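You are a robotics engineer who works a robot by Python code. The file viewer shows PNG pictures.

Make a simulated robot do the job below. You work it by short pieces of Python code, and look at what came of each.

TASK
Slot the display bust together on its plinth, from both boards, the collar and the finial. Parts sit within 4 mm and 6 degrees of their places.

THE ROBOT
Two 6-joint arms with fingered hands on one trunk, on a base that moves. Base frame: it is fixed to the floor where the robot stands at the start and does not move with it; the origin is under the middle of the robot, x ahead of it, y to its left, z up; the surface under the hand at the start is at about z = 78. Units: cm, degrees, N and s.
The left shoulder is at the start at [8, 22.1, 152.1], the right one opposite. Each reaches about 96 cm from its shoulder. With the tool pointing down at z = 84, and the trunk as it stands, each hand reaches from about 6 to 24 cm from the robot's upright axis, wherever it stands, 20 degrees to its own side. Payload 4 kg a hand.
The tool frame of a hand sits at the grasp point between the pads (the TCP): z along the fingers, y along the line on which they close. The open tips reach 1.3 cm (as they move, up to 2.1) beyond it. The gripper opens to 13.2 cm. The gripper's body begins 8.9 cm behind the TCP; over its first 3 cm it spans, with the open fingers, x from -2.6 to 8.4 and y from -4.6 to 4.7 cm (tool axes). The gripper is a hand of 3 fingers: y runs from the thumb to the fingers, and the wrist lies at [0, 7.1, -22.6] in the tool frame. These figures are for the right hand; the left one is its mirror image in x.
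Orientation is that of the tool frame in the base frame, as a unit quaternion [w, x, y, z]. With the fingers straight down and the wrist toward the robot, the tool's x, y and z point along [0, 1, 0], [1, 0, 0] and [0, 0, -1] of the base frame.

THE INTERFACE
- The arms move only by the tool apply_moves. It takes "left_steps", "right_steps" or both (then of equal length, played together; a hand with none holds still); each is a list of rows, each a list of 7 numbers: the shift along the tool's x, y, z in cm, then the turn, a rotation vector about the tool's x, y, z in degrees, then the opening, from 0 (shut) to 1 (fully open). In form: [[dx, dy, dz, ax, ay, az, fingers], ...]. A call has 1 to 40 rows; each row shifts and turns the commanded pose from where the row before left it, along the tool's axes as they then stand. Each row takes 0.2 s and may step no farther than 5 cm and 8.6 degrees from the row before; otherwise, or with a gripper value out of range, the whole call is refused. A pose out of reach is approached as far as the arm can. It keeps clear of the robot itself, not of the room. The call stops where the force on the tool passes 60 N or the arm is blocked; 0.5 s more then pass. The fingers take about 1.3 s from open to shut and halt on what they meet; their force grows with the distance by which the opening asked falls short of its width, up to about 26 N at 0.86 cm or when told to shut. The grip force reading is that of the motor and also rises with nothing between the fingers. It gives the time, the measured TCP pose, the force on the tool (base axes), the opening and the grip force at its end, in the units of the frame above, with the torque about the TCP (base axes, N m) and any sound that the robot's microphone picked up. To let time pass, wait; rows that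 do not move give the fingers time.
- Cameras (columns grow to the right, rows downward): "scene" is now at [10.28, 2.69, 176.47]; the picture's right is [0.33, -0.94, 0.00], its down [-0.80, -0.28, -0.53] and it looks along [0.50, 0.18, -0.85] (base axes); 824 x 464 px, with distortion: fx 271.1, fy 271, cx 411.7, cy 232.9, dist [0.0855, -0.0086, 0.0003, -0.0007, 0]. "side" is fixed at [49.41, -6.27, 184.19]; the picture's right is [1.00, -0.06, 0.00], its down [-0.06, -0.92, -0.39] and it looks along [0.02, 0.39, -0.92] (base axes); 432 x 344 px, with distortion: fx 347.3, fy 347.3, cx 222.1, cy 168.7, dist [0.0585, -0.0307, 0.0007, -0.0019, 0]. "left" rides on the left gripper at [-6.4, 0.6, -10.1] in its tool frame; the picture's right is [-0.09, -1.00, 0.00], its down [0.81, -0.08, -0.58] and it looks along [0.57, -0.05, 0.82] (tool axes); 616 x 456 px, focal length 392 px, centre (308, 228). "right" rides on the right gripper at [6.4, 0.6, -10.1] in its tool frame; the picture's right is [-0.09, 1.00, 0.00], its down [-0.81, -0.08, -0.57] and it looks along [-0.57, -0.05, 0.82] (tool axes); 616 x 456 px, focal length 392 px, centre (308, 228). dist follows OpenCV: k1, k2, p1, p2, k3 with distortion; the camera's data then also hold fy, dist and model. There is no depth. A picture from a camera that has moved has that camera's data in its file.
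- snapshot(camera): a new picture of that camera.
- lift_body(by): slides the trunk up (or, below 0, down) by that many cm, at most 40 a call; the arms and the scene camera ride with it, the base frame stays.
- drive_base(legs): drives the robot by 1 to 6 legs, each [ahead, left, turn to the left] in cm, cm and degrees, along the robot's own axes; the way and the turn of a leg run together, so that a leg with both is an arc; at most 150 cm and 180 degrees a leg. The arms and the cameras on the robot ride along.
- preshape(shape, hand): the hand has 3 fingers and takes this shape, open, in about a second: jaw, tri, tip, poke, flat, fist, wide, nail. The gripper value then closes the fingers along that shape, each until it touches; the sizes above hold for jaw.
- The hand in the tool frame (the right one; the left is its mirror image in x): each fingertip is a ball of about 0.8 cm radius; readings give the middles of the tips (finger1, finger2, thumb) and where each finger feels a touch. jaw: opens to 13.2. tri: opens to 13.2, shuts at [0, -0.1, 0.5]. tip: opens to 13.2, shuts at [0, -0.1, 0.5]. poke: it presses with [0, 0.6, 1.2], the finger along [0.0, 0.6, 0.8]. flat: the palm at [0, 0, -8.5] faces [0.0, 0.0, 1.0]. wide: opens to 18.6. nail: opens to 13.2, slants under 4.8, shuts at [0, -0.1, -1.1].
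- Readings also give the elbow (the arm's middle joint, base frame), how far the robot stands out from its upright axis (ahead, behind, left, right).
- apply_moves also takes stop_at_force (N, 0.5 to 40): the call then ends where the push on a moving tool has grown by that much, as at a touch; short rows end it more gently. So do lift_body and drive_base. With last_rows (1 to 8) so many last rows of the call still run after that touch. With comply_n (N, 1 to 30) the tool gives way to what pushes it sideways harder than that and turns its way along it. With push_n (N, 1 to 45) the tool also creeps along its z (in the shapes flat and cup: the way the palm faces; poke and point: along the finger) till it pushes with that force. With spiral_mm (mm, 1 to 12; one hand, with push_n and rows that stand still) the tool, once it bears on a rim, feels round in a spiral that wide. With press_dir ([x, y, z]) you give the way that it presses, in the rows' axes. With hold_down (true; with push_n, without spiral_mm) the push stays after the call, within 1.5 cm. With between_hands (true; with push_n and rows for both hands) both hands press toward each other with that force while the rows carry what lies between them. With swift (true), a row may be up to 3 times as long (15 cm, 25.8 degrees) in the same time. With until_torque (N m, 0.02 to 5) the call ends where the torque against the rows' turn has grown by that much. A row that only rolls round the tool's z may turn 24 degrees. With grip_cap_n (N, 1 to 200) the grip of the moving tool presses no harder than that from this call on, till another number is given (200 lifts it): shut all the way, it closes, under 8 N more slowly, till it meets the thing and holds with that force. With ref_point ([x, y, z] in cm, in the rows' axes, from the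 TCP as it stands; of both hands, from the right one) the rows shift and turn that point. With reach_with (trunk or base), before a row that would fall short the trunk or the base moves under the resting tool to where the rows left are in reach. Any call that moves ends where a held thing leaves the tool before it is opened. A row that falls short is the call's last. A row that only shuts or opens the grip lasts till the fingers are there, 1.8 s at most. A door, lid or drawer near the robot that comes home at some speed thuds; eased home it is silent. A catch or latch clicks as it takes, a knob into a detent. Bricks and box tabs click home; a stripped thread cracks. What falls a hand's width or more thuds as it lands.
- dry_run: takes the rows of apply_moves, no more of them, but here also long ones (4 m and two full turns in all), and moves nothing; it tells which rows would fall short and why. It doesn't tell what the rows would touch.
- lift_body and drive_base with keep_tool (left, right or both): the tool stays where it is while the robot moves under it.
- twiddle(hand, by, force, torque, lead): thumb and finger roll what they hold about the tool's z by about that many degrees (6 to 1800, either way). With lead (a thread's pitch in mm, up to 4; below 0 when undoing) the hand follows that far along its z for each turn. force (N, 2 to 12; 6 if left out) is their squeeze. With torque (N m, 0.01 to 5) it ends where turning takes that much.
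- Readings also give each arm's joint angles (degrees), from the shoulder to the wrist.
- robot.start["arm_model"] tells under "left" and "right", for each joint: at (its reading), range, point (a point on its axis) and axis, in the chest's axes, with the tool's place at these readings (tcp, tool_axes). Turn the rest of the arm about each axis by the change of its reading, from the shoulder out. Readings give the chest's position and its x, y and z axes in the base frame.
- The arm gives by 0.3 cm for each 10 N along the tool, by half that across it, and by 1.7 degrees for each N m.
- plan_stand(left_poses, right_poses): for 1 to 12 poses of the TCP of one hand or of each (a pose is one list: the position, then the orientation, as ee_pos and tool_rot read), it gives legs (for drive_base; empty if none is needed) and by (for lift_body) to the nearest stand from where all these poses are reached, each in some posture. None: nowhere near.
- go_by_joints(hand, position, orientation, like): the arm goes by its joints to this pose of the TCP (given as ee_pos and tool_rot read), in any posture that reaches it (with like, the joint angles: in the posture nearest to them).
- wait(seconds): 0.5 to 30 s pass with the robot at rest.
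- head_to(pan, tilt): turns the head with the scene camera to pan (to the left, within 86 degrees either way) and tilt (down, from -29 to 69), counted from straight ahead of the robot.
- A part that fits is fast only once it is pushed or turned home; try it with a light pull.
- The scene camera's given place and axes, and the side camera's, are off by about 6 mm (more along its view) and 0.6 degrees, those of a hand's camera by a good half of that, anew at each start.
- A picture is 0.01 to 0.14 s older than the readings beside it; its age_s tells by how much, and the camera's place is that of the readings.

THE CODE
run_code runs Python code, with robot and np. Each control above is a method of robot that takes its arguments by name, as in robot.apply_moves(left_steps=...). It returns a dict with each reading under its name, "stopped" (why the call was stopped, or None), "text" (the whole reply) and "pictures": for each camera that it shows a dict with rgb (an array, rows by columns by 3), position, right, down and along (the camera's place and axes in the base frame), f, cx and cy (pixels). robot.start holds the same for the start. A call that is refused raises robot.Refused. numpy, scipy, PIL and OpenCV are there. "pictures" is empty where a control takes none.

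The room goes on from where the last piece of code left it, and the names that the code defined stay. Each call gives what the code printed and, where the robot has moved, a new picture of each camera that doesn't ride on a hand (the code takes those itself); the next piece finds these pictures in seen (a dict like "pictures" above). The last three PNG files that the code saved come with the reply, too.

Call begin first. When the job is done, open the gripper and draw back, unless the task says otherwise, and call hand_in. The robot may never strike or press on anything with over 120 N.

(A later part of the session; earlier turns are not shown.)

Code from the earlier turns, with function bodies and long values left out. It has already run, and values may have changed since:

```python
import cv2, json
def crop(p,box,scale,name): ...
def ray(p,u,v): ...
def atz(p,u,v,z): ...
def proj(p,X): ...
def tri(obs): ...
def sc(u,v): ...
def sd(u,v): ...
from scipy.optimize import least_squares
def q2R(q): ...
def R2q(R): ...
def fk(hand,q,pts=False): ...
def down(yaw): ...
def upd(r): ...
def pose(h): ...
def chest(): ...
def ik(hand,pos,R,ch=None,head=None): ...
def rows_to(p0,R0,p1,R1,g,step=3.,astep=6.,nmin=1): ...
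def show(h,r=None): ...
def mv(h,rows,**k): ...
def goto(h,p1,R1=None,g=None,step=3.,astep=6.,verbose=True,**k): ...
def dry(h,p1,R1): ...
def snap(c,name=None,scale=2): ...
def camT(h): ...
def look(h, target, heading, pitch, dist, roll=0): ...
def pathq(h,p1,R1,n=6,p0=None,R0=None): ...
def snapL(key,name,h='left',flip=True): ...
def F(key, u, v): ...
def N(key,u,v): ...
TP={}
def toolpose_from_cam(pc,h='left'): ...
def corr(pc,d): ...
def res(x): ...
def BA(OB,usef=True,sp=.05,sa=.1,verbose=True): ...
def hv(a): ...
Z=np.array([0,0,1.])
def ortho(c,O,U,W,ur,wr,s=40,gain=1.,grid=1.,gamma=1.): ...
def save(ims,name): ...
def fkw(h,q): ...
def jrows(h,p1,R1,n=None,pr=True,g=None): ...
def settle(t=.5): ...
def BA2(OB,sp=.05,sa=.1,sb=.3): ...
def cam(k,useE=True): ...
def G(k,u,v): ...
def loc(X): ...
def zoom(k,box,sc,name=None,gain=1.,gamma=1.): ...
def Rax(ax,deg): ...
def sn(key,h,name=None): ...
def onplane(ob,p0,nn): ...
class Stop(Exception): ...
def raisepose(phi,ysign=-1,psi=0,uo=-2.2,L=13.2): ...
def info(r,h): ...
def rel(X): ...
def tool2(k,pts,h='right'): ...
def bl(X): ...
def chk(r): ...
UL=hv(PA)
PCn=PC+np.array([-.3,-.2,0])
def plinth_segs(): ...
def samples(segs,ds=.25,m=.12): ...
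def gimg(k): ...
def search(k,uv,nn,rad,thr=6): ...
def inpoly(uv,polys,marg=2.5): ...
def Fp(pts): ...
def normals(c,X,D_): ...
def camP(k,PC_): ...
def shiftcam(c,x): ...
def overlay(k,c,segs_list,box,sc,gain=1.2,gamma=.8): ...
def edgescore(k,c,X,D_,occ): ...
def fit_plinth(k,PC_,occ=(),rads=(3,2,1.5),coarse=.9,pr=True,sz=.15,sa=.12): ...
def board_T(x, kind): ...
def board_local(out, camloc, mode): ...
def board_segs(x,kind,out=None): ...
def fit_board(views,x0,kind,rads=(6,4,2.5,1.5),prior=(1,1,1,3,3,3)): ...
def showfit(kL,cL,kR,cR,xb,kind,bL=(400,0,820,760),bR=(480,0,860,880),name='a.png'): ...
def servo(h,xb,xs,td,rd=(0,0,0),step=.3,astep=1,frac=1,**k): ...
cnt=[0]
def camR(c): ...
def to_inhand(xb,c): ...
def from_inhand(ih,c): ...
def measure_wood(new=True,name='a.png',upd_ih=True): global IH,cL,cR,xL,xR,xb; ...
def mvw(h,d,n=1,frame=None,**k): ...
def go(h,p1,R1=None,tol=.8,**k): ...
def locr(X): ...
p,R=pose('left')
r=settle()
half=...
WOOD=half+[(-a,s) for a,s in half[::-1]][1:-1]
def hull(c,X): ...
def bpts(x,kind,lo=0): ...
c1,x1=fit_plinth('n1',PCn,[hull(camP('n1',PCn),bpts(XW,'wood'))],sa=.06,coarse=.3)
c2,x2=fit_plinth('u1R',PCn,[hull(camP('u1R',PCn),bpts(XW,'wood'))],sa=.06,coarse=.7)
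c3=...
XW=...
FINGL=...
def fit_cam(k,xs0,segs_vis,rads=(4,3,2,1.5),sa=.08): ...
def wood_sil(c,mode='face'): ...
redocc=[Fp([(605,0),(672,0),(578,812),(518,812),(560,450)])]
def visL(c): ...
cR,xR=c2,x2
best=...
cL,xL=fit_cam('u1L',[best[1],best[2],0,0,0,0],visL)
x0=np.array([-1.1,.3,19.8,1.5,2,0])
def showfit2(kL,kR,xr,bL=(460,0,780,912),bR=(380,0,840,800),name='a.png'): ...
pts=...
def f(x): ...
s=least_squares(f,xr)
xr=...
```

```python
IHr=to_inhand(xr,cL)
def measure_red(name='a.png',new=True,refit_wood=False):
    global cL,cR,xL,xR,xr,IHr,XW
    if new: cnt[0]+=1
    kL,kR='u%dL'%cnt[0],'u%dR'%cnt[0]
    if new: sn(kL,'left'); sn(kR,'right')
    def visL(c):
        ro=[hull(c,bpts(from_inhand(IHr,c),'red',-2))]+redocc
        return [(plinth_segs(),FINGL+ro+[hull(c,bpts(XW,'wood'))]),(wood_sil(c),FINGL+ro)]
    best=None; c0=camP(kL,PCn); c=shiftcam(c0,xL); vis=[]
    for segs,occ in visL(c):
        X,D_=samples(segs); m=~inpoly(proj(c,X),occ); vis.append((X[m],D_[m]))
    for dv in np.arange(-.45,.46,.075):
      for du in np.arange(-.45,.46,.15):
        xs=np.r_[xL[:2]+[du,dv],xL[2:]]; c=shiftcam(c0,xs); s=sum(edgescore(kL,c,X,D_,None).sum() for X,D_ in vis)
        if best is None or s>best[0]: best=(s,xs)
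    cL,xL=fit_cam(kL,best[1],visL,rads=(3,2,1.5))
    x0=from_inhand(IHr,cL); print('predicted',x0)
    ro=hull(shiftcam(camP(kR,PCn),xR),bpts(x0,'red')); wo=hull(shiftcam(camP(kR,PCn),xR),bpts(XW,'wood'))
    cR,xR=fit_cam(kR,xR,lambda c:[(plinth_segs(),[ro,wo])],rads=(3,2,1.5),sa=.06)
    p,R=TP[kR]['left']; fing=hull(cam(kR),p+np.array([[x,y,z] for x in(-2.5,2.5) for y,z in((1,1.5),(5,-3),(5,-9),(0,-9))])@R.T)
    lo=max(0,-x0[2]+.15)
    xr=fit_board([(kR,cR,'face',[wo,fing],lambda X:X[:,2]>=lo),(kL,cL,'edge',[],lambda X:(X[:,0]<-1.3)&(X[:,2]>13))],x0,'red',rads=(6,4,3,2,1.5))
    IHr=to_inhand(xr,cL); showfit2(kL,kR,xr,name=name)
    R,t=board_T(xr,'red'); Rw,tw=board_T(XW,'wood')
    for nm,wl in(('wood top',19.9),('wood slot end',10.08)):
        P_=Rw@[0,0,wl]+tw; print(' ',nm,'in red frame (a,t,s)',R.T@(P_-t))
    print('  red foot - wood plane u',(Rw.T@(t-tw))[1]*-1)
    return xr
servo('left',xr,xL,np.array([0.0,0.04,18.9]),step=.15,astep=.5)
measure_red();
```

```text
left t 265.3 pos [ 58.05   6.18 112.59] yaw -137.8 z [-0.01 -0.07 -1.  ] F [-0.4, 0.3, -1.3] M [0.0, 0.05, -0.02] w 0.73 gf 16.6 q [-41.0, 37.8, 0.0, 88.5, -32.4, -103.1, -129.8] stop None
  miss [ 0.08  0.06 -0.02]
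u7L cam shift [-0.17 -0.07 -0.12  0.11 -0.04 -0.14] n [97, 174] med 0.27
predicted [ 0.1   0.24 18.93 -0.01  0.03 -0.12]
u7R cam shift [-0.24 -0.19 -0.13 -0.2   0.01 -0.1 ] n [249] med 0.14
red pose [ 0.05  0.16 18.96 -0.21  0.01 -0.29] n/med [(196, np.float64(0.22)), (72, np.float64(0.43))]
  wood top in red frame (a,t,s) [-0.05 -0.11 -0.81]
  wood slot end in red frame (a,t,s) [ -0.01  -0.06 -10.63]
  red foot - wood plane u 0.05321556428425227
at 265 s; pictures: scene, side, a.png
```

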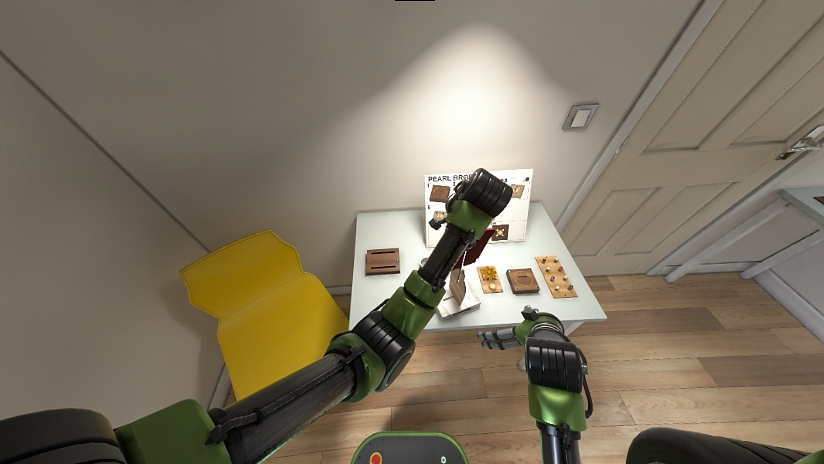

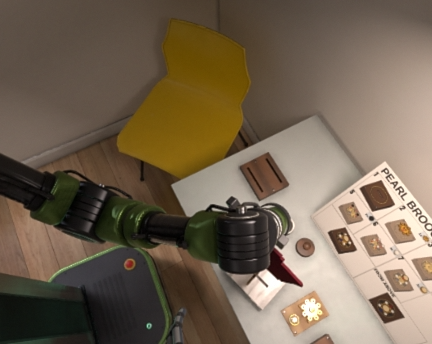

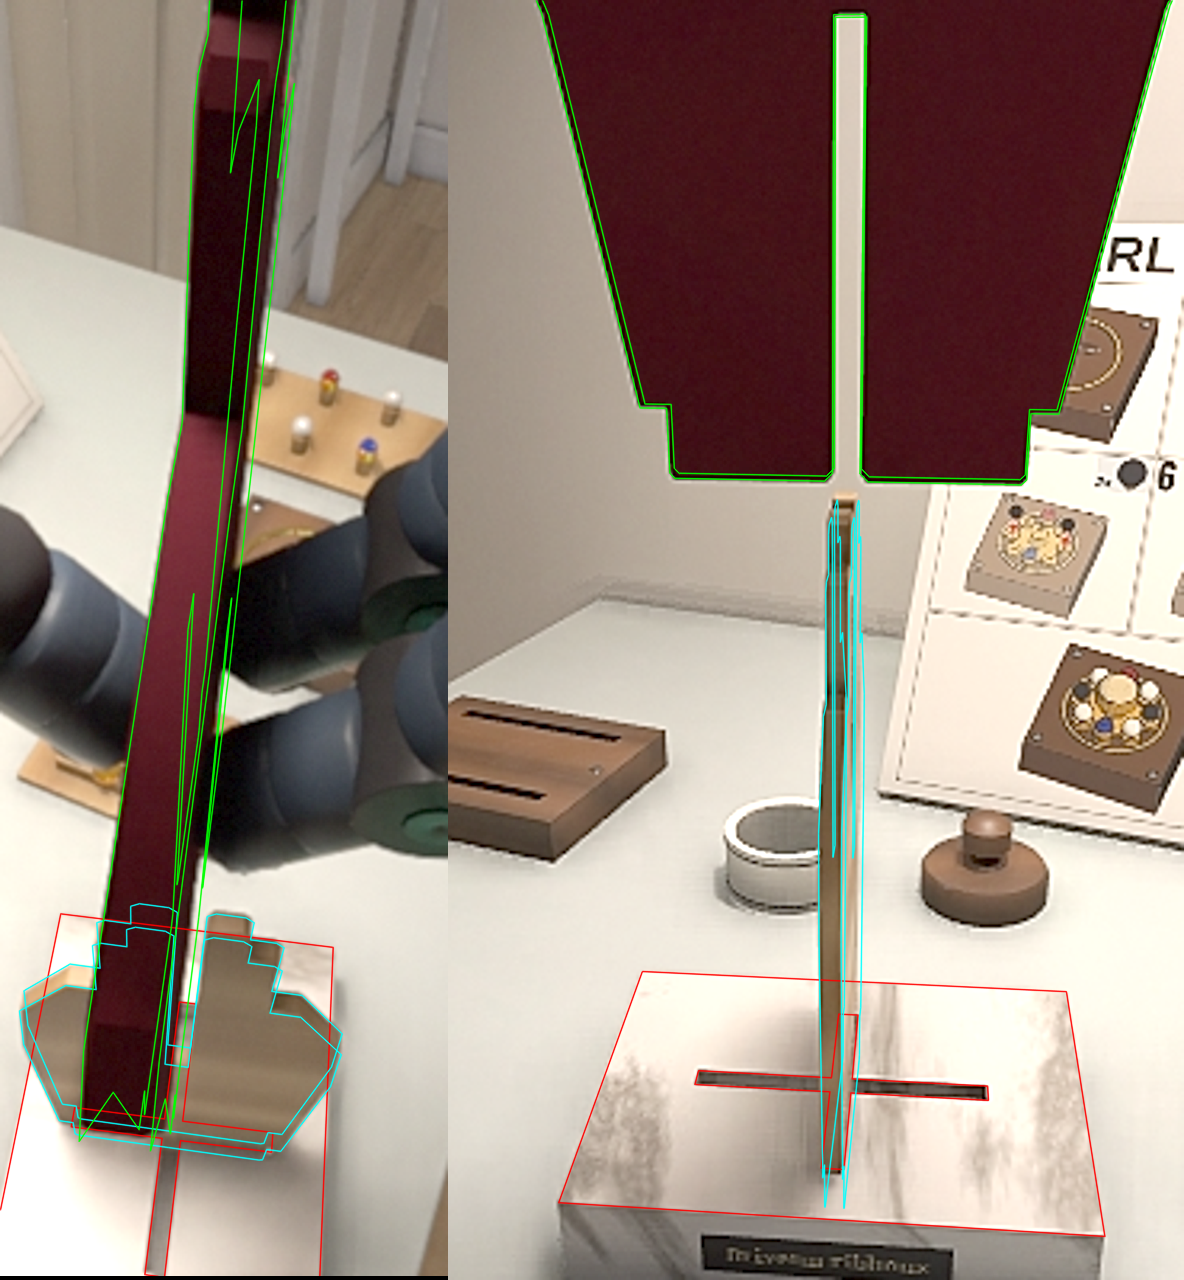

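```python
chk(mvw('left',[-.04,-.08,-.3],3))
r=mvw('left',[0,0,-2.5],16,stop_at_force=2.5); show('left'); r=settle(); info(r,'left')
measure_red();
```

```text
left t 269.7 pos [ 57.99   6.25 109.8 ] yaw -137.9 z [-0.01 -0.07 -1.  ] F [0.0, 0.1, -1.4] M [-0.01, 0.01, 0.0] w 0.76 gf 17.0 q [-41.0, 35.4, 0.0, 87.1, -32.0, -100.0, -127.9] stop None
['left_mean force: [0.09, 0.23, -0.74]', 'left_fingertips: [[-1.27, 0.86, 0.44], [1.24, 0.87, 0.37], [-0.08, -0.92, 0.11]]', 'left_touch: [[-1.06, 0.34, 0.25], [1.26, 0.31, 0.53], [0.03, -0.27, 0.31]]'] []
u8L cam shift [-0.12  0.01  0.03  0.11 -0.32 -0.27] n [86, 144] med 0.29
predicted [-0.13  0.09 16.1  -0.2  -0.35 -0.35]
u8R cam shift [-0.24 -0.18 -0.13 -0.18  0.01 -0.09] n [248] med 0.15
red pose [-0.11 -0.1  16.05 -1.04  0.2  -0.78] n/med [(202, np.float64(0.24)), (78, np.float64(0.36))]
  wood top in red frame (a,t,s) [0.1  0.11 2.1 ]
  wood slot end in red frame (a,t,s) [ 0.17  0.3  -7.72]
  red foot - wood plane u -0.1120500368548642
at 270 s; pictures: scene, side, a.png
```

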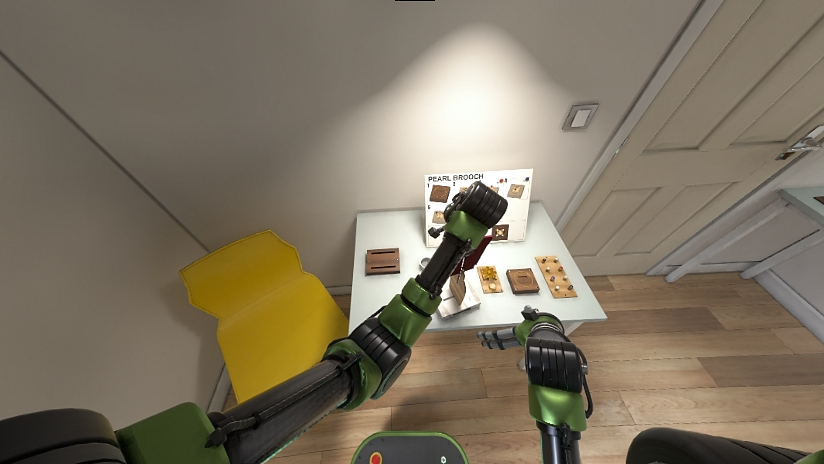

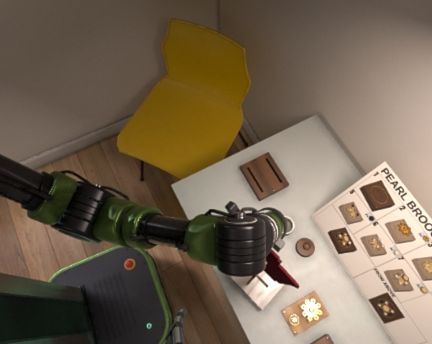

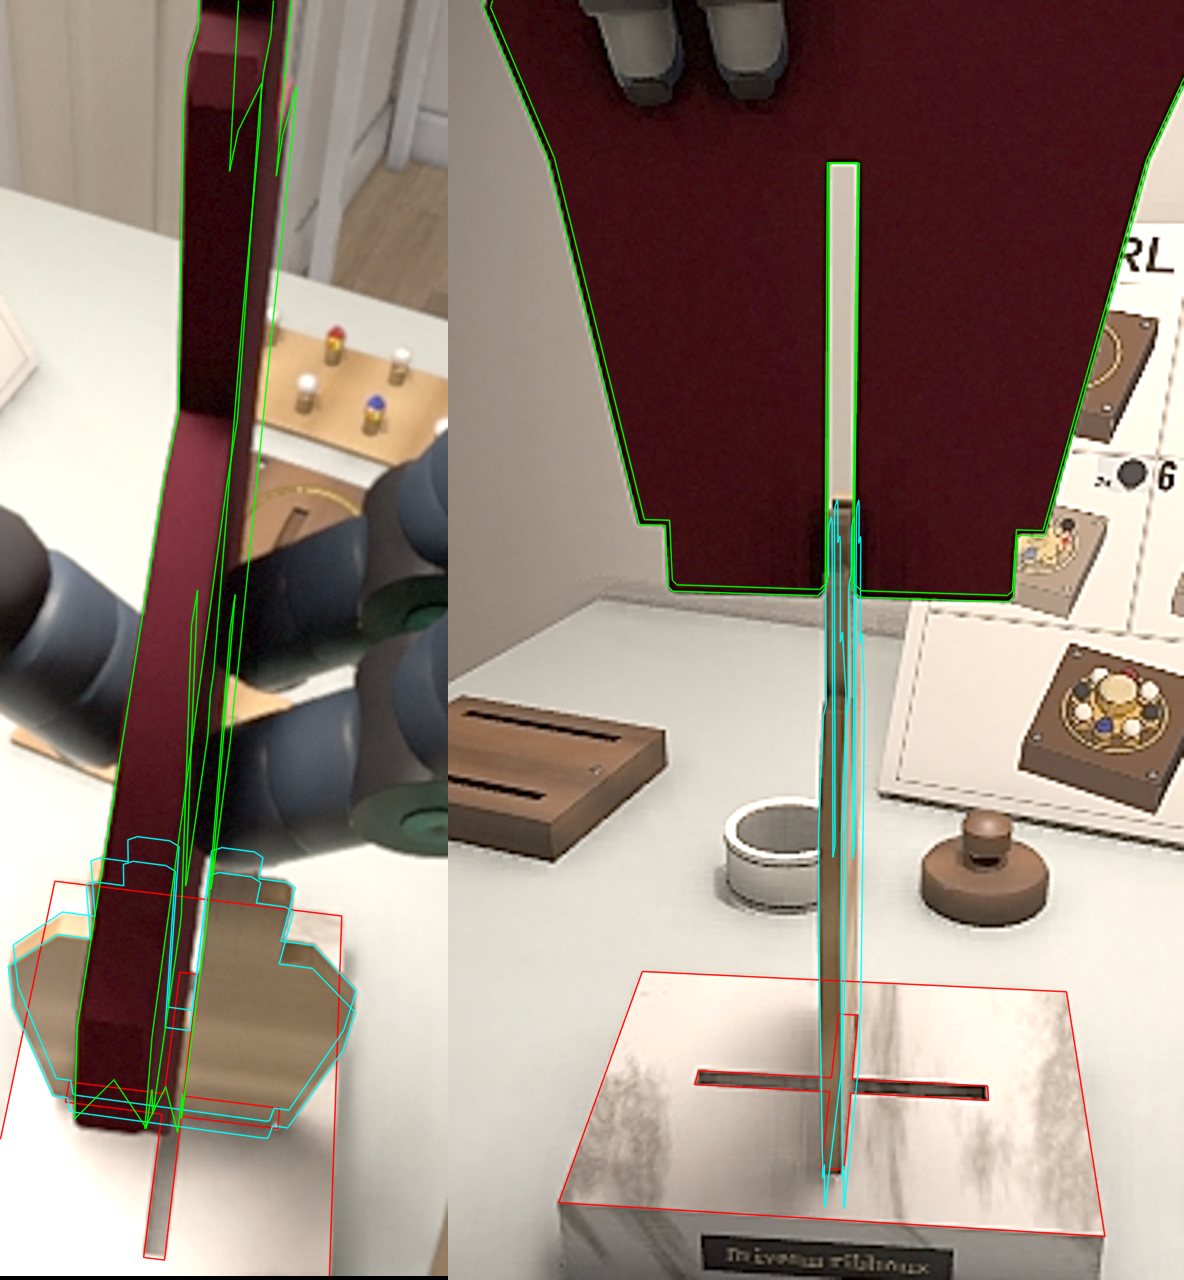

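```python
r=mvw('left',[.12,-.04,-7.1],28,stop_at_force=2.5); show('left'); r=settle(); info(r,'left')
measure_red();
```

```text
left t 276.2 pos [ 58.07   6.1  102.92] yaw -137.8 z [-0.01 -0.07 -1.  ] F [0.0, 0.1, -1.4] M [0.02, 0.01, 0.01] w 0.76 gf 17.2 q [-41.0, 31.5, 0.0, 81.7, -31.5, -92.0, -122.9] stop None
['left_mean force: [-0.21, -0.32, -0.84]', 'left_fingertips: [[-1.27, 0.86, 0.44], [1.24, 0.87, 0.37], [-0.08, -0.92, 0.11]]', 'left_touch: [[-1.09, 0.26, 0.27], [1.2, 0.33, 0.36], [0.0, -0.29, 0.32]]'] []
u9L cam shift [-0.22 -0.19 -0.11  0.02 -0.12 -0.25] n [68, 112] med 0.24
predicted [ 0.01 -0.11  9.12 -1.08  0.45 -0.79]
u9R cam shift [-0.24 -0.15 -0.16 -0.14  0.03 -0.07] n [245] med 0.15
red pose [-0.02  0.02  9.16 -0.58  0.08 -0.62] n/med [(198, np.float64(0.26)), (77, np.float64(0.43))]
  wood top in red frame (a,t,s) [ 0.   -0.07  8.98]
  wood slot end in red frame (a,t,s) [ 0.06  0.04 -0.84]
  red foot - wood plane u -0.05158594484272294
at 277 s; pictures: scene, side, a.png
```

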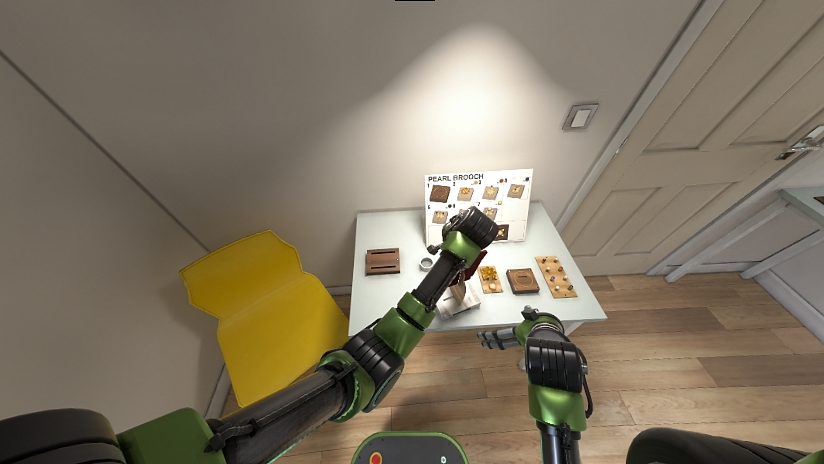

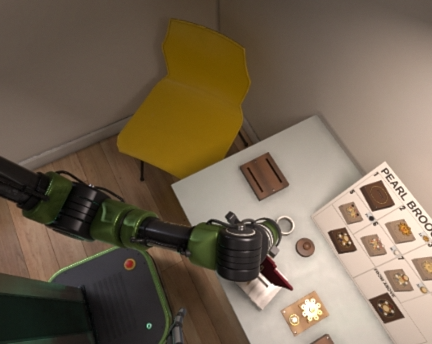

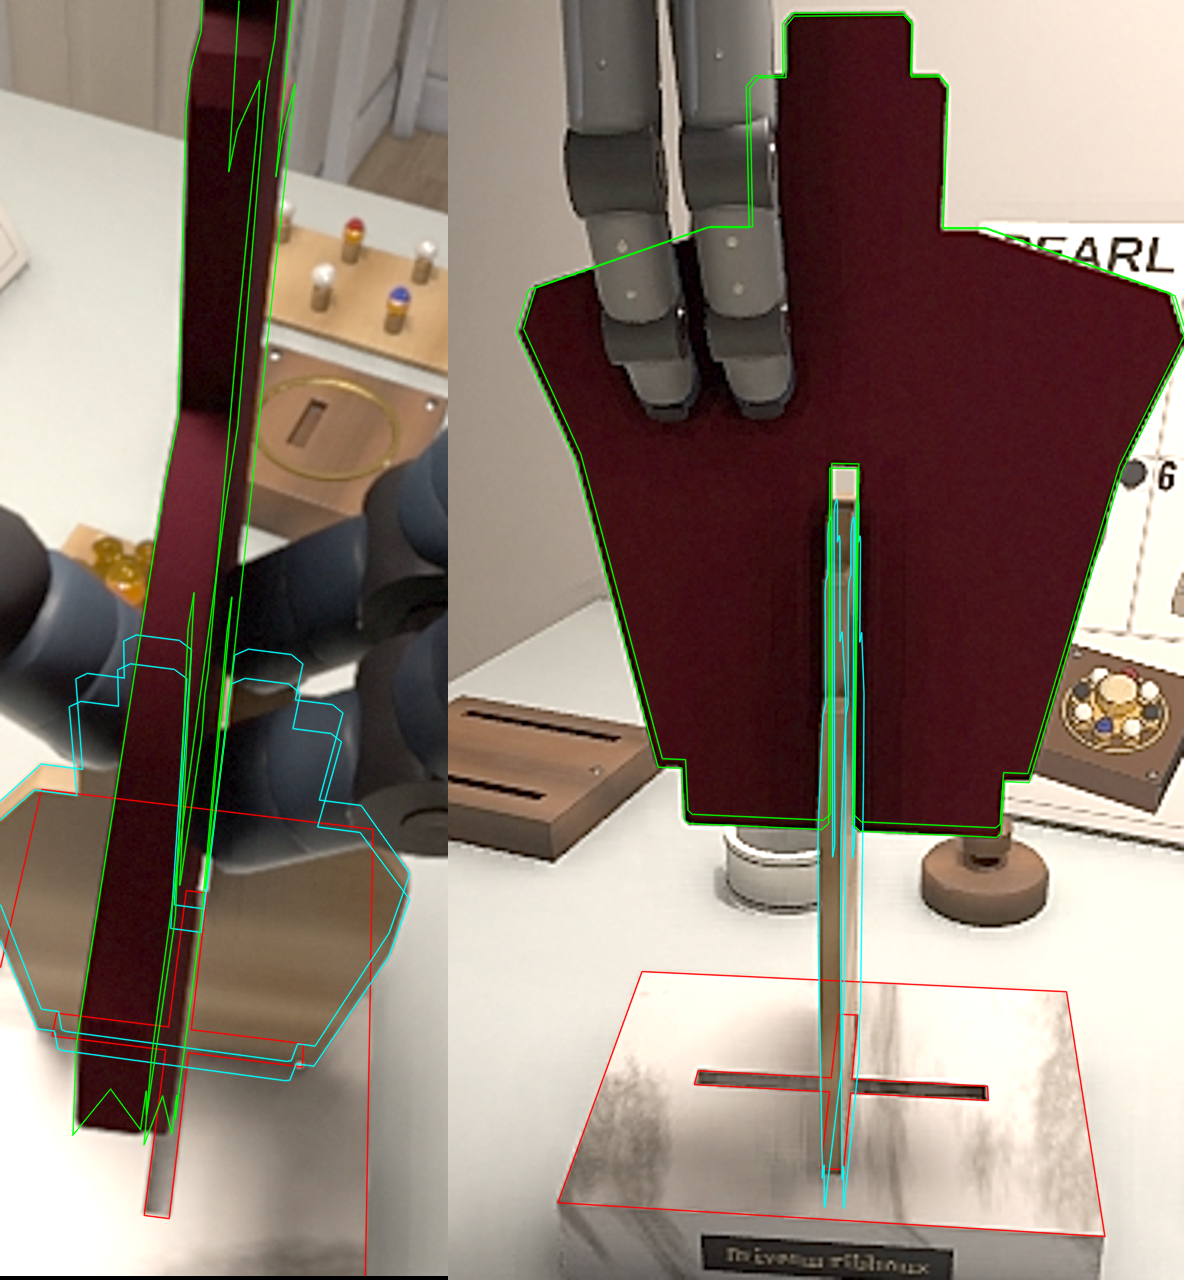

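```python
chk(mvw('left',[.03,-.06,-.3],3))
r=mvw('left',[0,0,-2.5],20,stop_at_force=2.5); show('left'); r=settle(); info(r,'left')
measure_red();
```

```text
left t 282.0 pos [ 58.03   6.28 100.16] yaw -137.8 z [-0.01 -0.07 -1.  ] F [-0.2, 0.5, -0.9] M [0.0, 0.01, -0.01] w 0.74 gf 17.5 q [-41.0, 30.4, 0.0, 78.9, -31.5, -88.7, -120.8] stop None
['left_mean force: [-0.03, -0.1, -0.94]', 'left_fingertips: [[-1.21, 0.87, 0.44], [1.24, 0.87, 0.37], [-0.08, -0.92, 0.11]]', 'left_touch: [[-1.12, 0.27, 0.42], [1.25, 0.26, 0.37], [0.03, -0.26, 0.29]]'] []
u10L cam shift [-0.23 -0.17 -0.14  0.42 -0.38 -0.21] n [68, 92] med 0.22
predicted [-0.05 -0.03  6.43 -0.18 -0.16 -0.6 ]
u10R cam shift [-0.24 -0.14 -0.17 -0.06  0.02 -0.06] n [243] med 0.16
red pose [ 0.08  0.09  6.45  0.14 -0.38  0.16] n/med [(183, np.float64(0.33)), (74, np.float64(0.23))]
  wood top in red frame (a,t,s) [-0.   -0.02 11.69]
  wood slot end in red frame (a,t,s) [-0.03 -0.03  1.87]
  red foot - wood plane u 0.03302456719588139
at 282 s; pictures: scene, side, a.png
```

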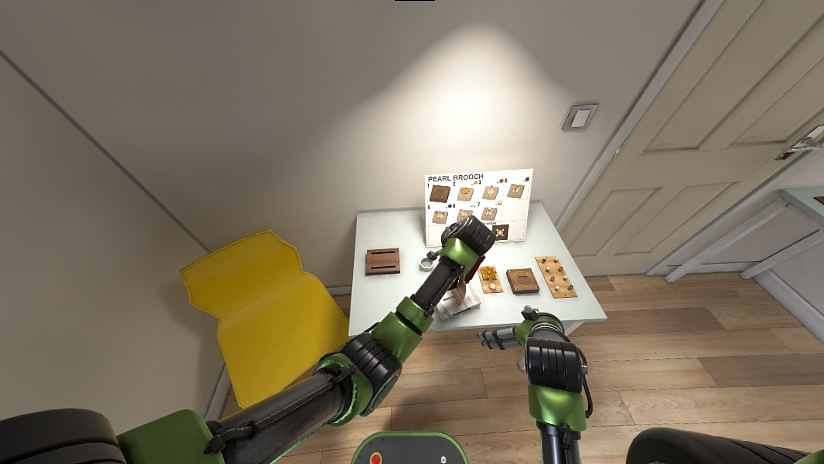

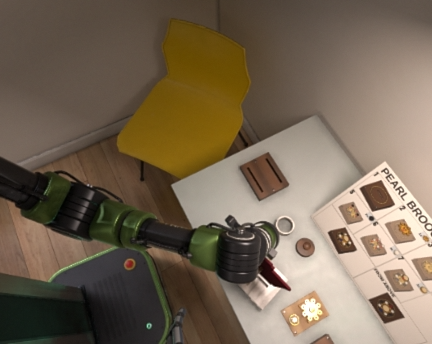

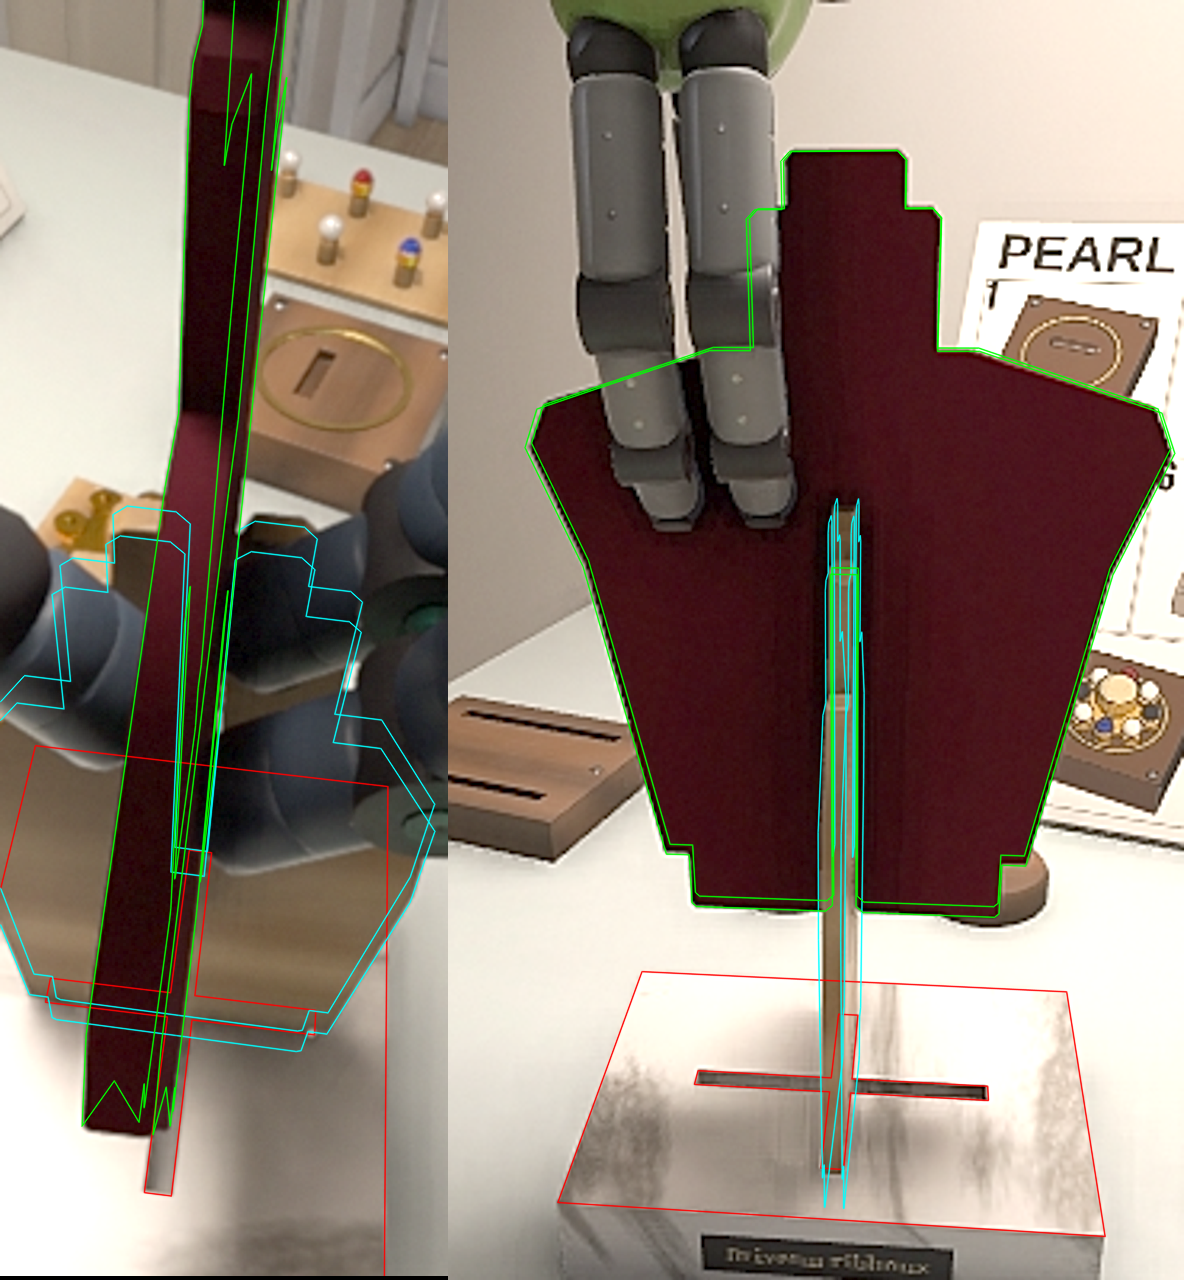

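```python
r=mvw('left',[-.02,-.03,-6.0],28,stop_at_force=2.5); show('left'); r=settle(); info(r,'left')
measure_red();
```

```text
left t 288.5 pos [57.91  6.24 94.27] yaw -137.9 z [-0.01 -0.07 -1.  ] F [-0.6, -0.9, -0.6] M [-0.01, 0.02, -0.01] w 0.75 gf 16.3 q [-41.0, 28.7, 0.0, 71.6, -31.9, -81.1, -116.1] stop None
['left_mean force: [-0.42, -0.11, -0.65]', 'left_fingertips: [[-1.21, 0.87, 0.44], [1.24, 0.87, 0.37], [-0.08, -0.92, 0.11]]', 'left_touch: [[-1.19, 0.25, 0.43], [1.28, 0.27, 0.32], [0.0, -0.28, 0.26]]'] []
u11L cam shift [-0.08 -0.12 -0.14  0.42 -1.25 -0.26] n [64, 86] med 0.2
predicted [ 0.11  0.07  0.56  0.06 -1.39  0.25]
u11R cam shift [-0.24 -0.15 -0.15  0.    0.01 -0.03] n [149] med 0.15
red pose [-0.07  0.17  0.57  0.58 -0.18  0.12] n/med [(191, np.float64(0.22)), (66, np.float64(0.24))]
  wood top in red frame (a,t,s) [ 0.12  0.05 17.57]
  wood slot end in red frame (a,t,s) [ 0.13 -0.03  7.75]
  red foot - wood plane u -0.13888154819090387
at 289 s; pictures: scene, side, a.png
```

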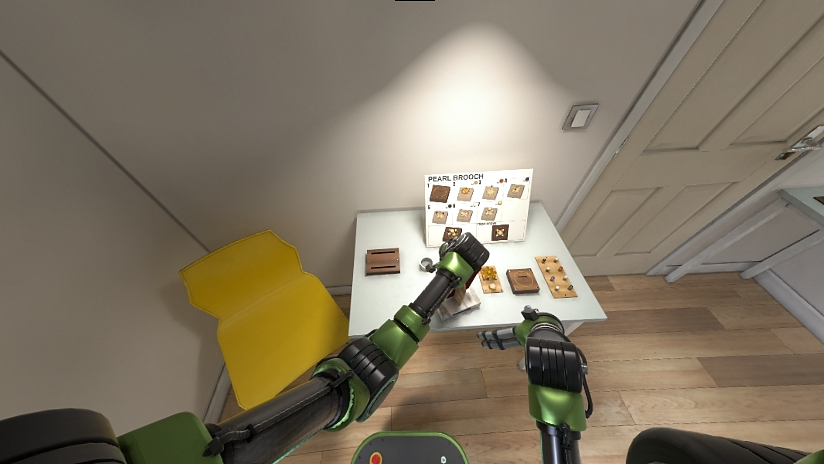

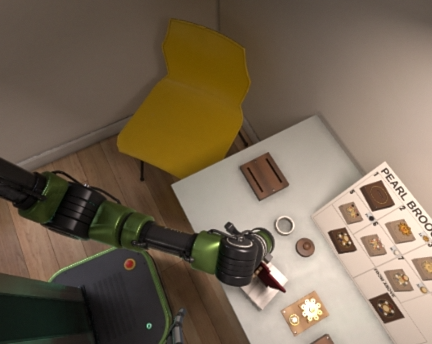

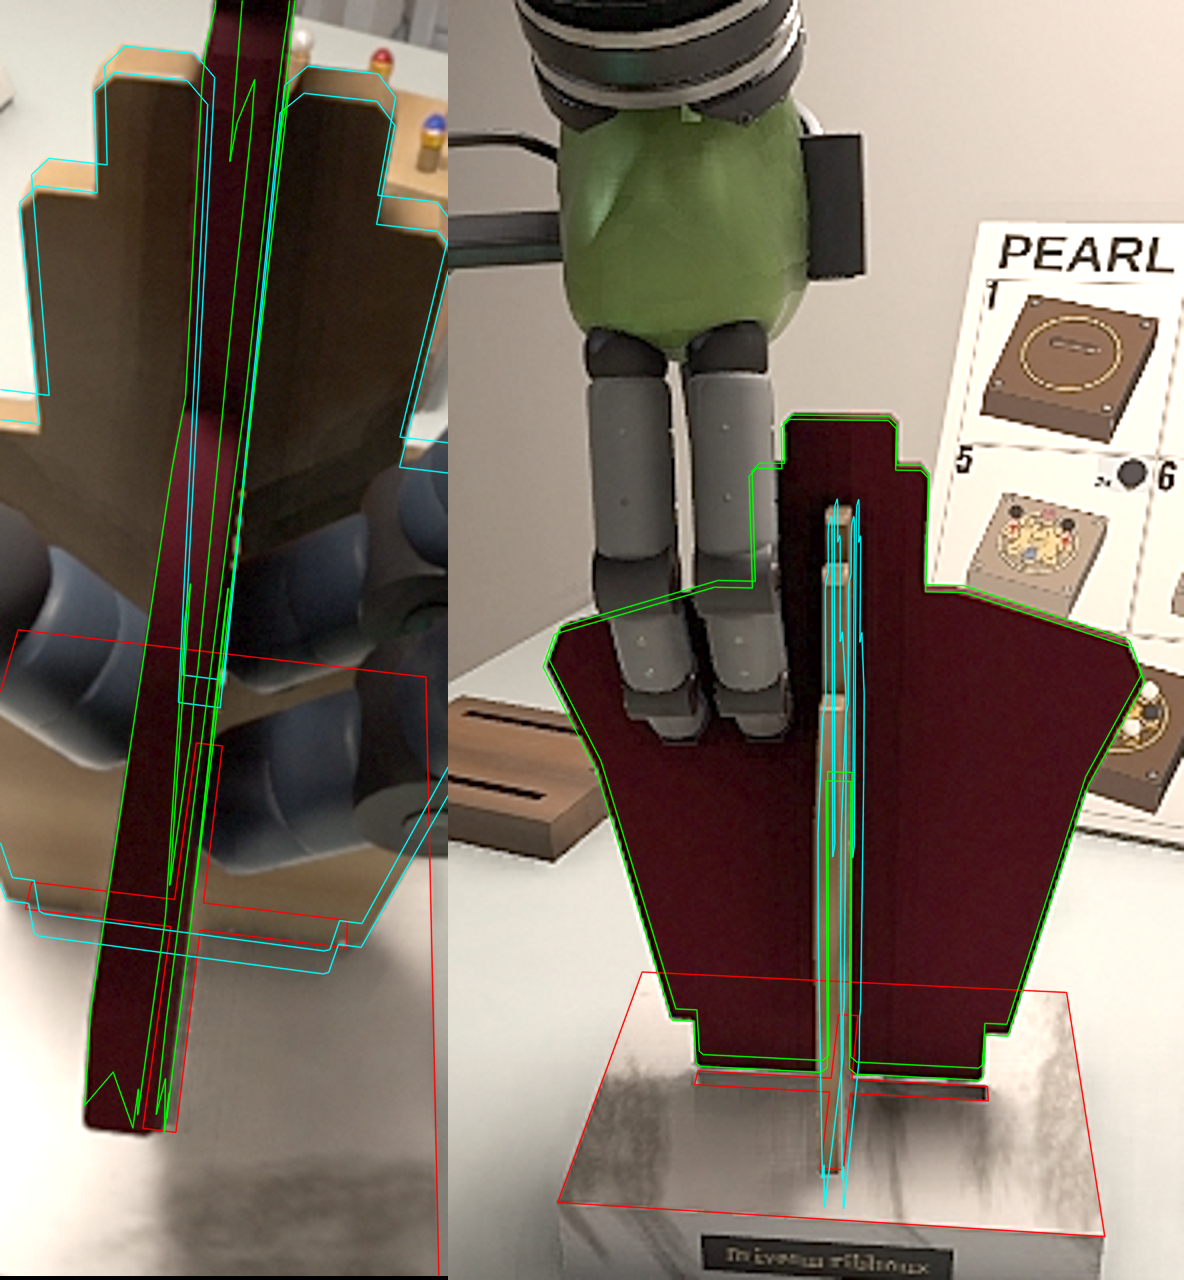

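```python
servo('left',xr,xL,np.array([0.0,0.0,.35]),rd=(-.2,-.1,.1),step=.05,astep=.2)
measure_red();
zoom('u%dL'%cnt[0],(500,700,660,860),6,'b.png',1.5,.6);
```

```text
left t 290.7 pos [57.85  6.21 94.06] yaw -137.9 z [-0.02 -0.08 -1.  ] F [0.5, -1.0, -0.2] M [-0.01, 0.0, -0.01] w 0.75 gf 16.9 q [-40.8, 28.9, 0.0, 71.0, -31.2, -80.9, -116.1] stop None
  miss [-0.08 -0.03  0.04]
u12L cam shift [-0.07 -0.09 -0.02  0.2  -1.34 -0.18] n [61, 86] med 0.25
predicted [ 0.04 -0.05  0.34 -0.37 -0.22  0.11]
u12R cam shift [-0.24 -0.14 -0.15  0.01  0.01 -0.03] n [144] med 0.15
red pose [-0.07  0.02  0.3  -0.07  0.26  0.27] n/med [(191, np.float64(0.23)), (74, np.float64(0.35))]
  wood top in red frame (a,t,s) [-0.01  0.   17.84]
  wood slot end in red frame (a,t,s) [0.07 0.03 8.02]
  red foot - wood plane u -0.13984426010913242
at 291 s; pictures: scene, side, a.png, b.png
```

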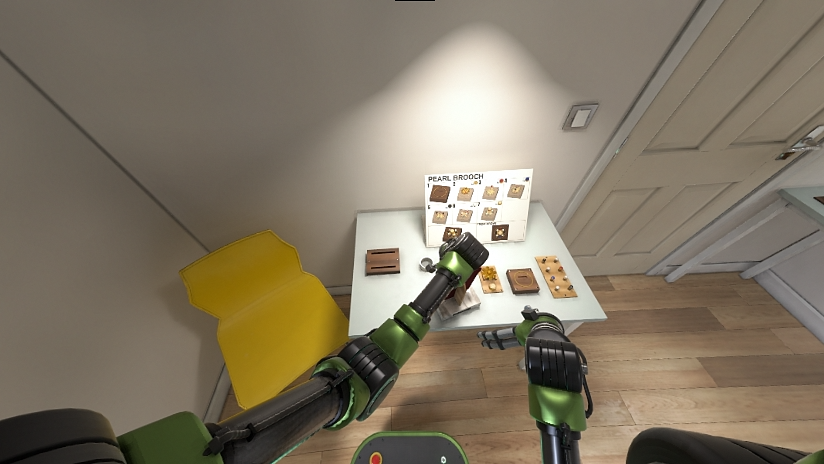

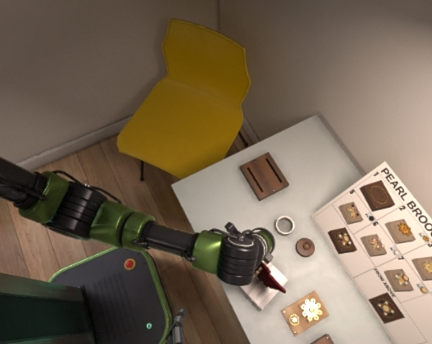

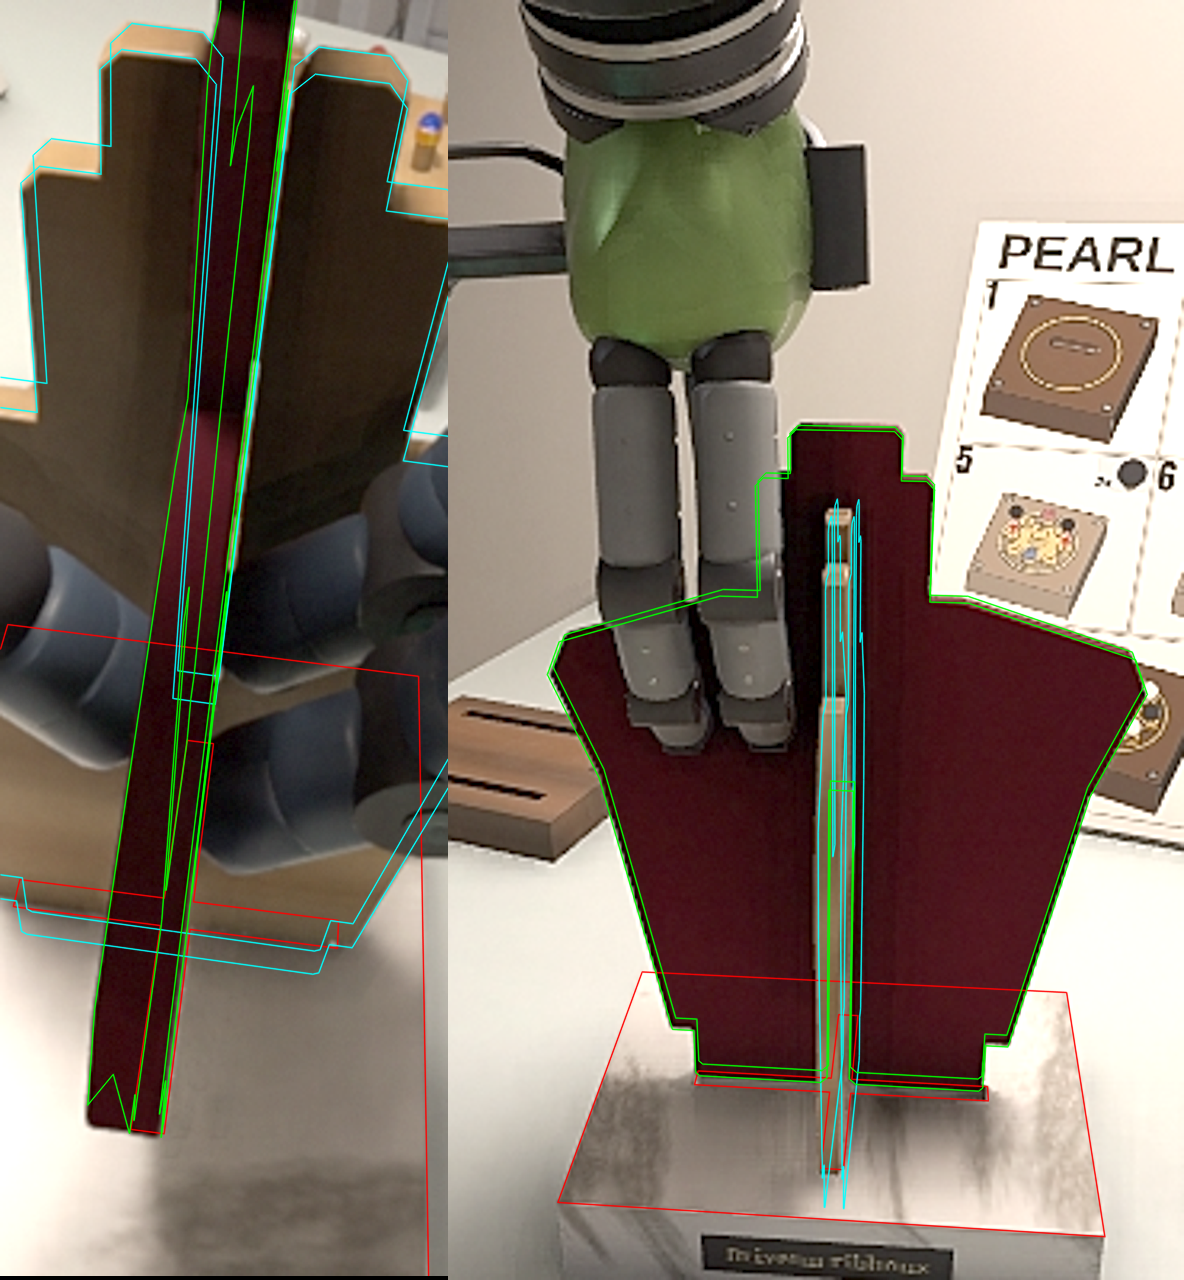

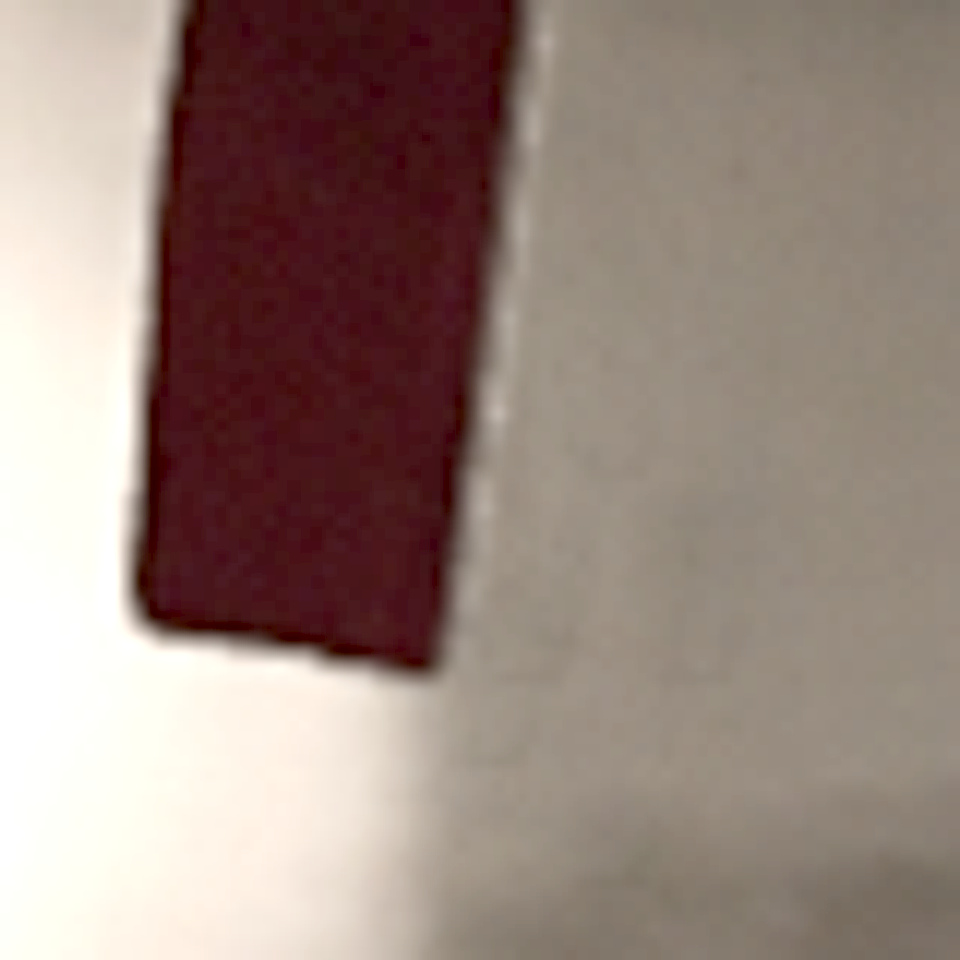

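```python
r=mvw('left',[0.02,0,-2.4],28,stop_at_force=3); show('left'); r=settle(); info(r,'left')
measure_red();
```

```text
left t 296.1 pos [57.96  6.12 92.01] yaw -137.9 z [-0.02 -0.08 -1.  ] F [-0.5, 0.7, -0.2] M [-0.01, -0.03, -0.01] w 0.79 gf 17.5 q [-40.7, 29.0, 0.0, 67.6, -31.4, -77.9, -114.4] stop stopped in row 25 (left hand): the force on the tool changed by as much as was asked; the commanded pose now lies on the row's line, as far along as the tool got
['left_mean force: [-0.44, 0.32, 0.13]', 'left_fingertips: [[-1.24, 0.82, 0.41], [1.24, 0.87, 0.37], [-0.08, -0.92, 0.11]]', 'left_touch: [[-1.15, 0.31, 0.25], [1.29, 0.31, 0.3], [0.03, -0.35, 0.28]]'] []
u13L cam shift [-0.1  -0.11  0.01  0.57 -1.28 -0.24] n [72, 69] med 0.24
predicted [-0.08  0.12 -1.65  0.35  0.25  0.15]
u13R cam shift [-0.23 -0.15 -0.16 -0.    0.01 -0.06] n [133] med 0.14
red pose [ 0.07  0.1  -1.66  0.1  -0.14 -0.31] n/med [(139, np.float64(0.35)), (70, np.float64(0.18))]
  wood top in red frame (a,t,s) [-0.03 -0.03 19.8 ]
  wood slot end in red frame (a,t,s) [-0.01 -0.03  9.98]
  red foot - wood plane u -0.005114864583994234
at 297 s; pictures: scene, side, a.png
```

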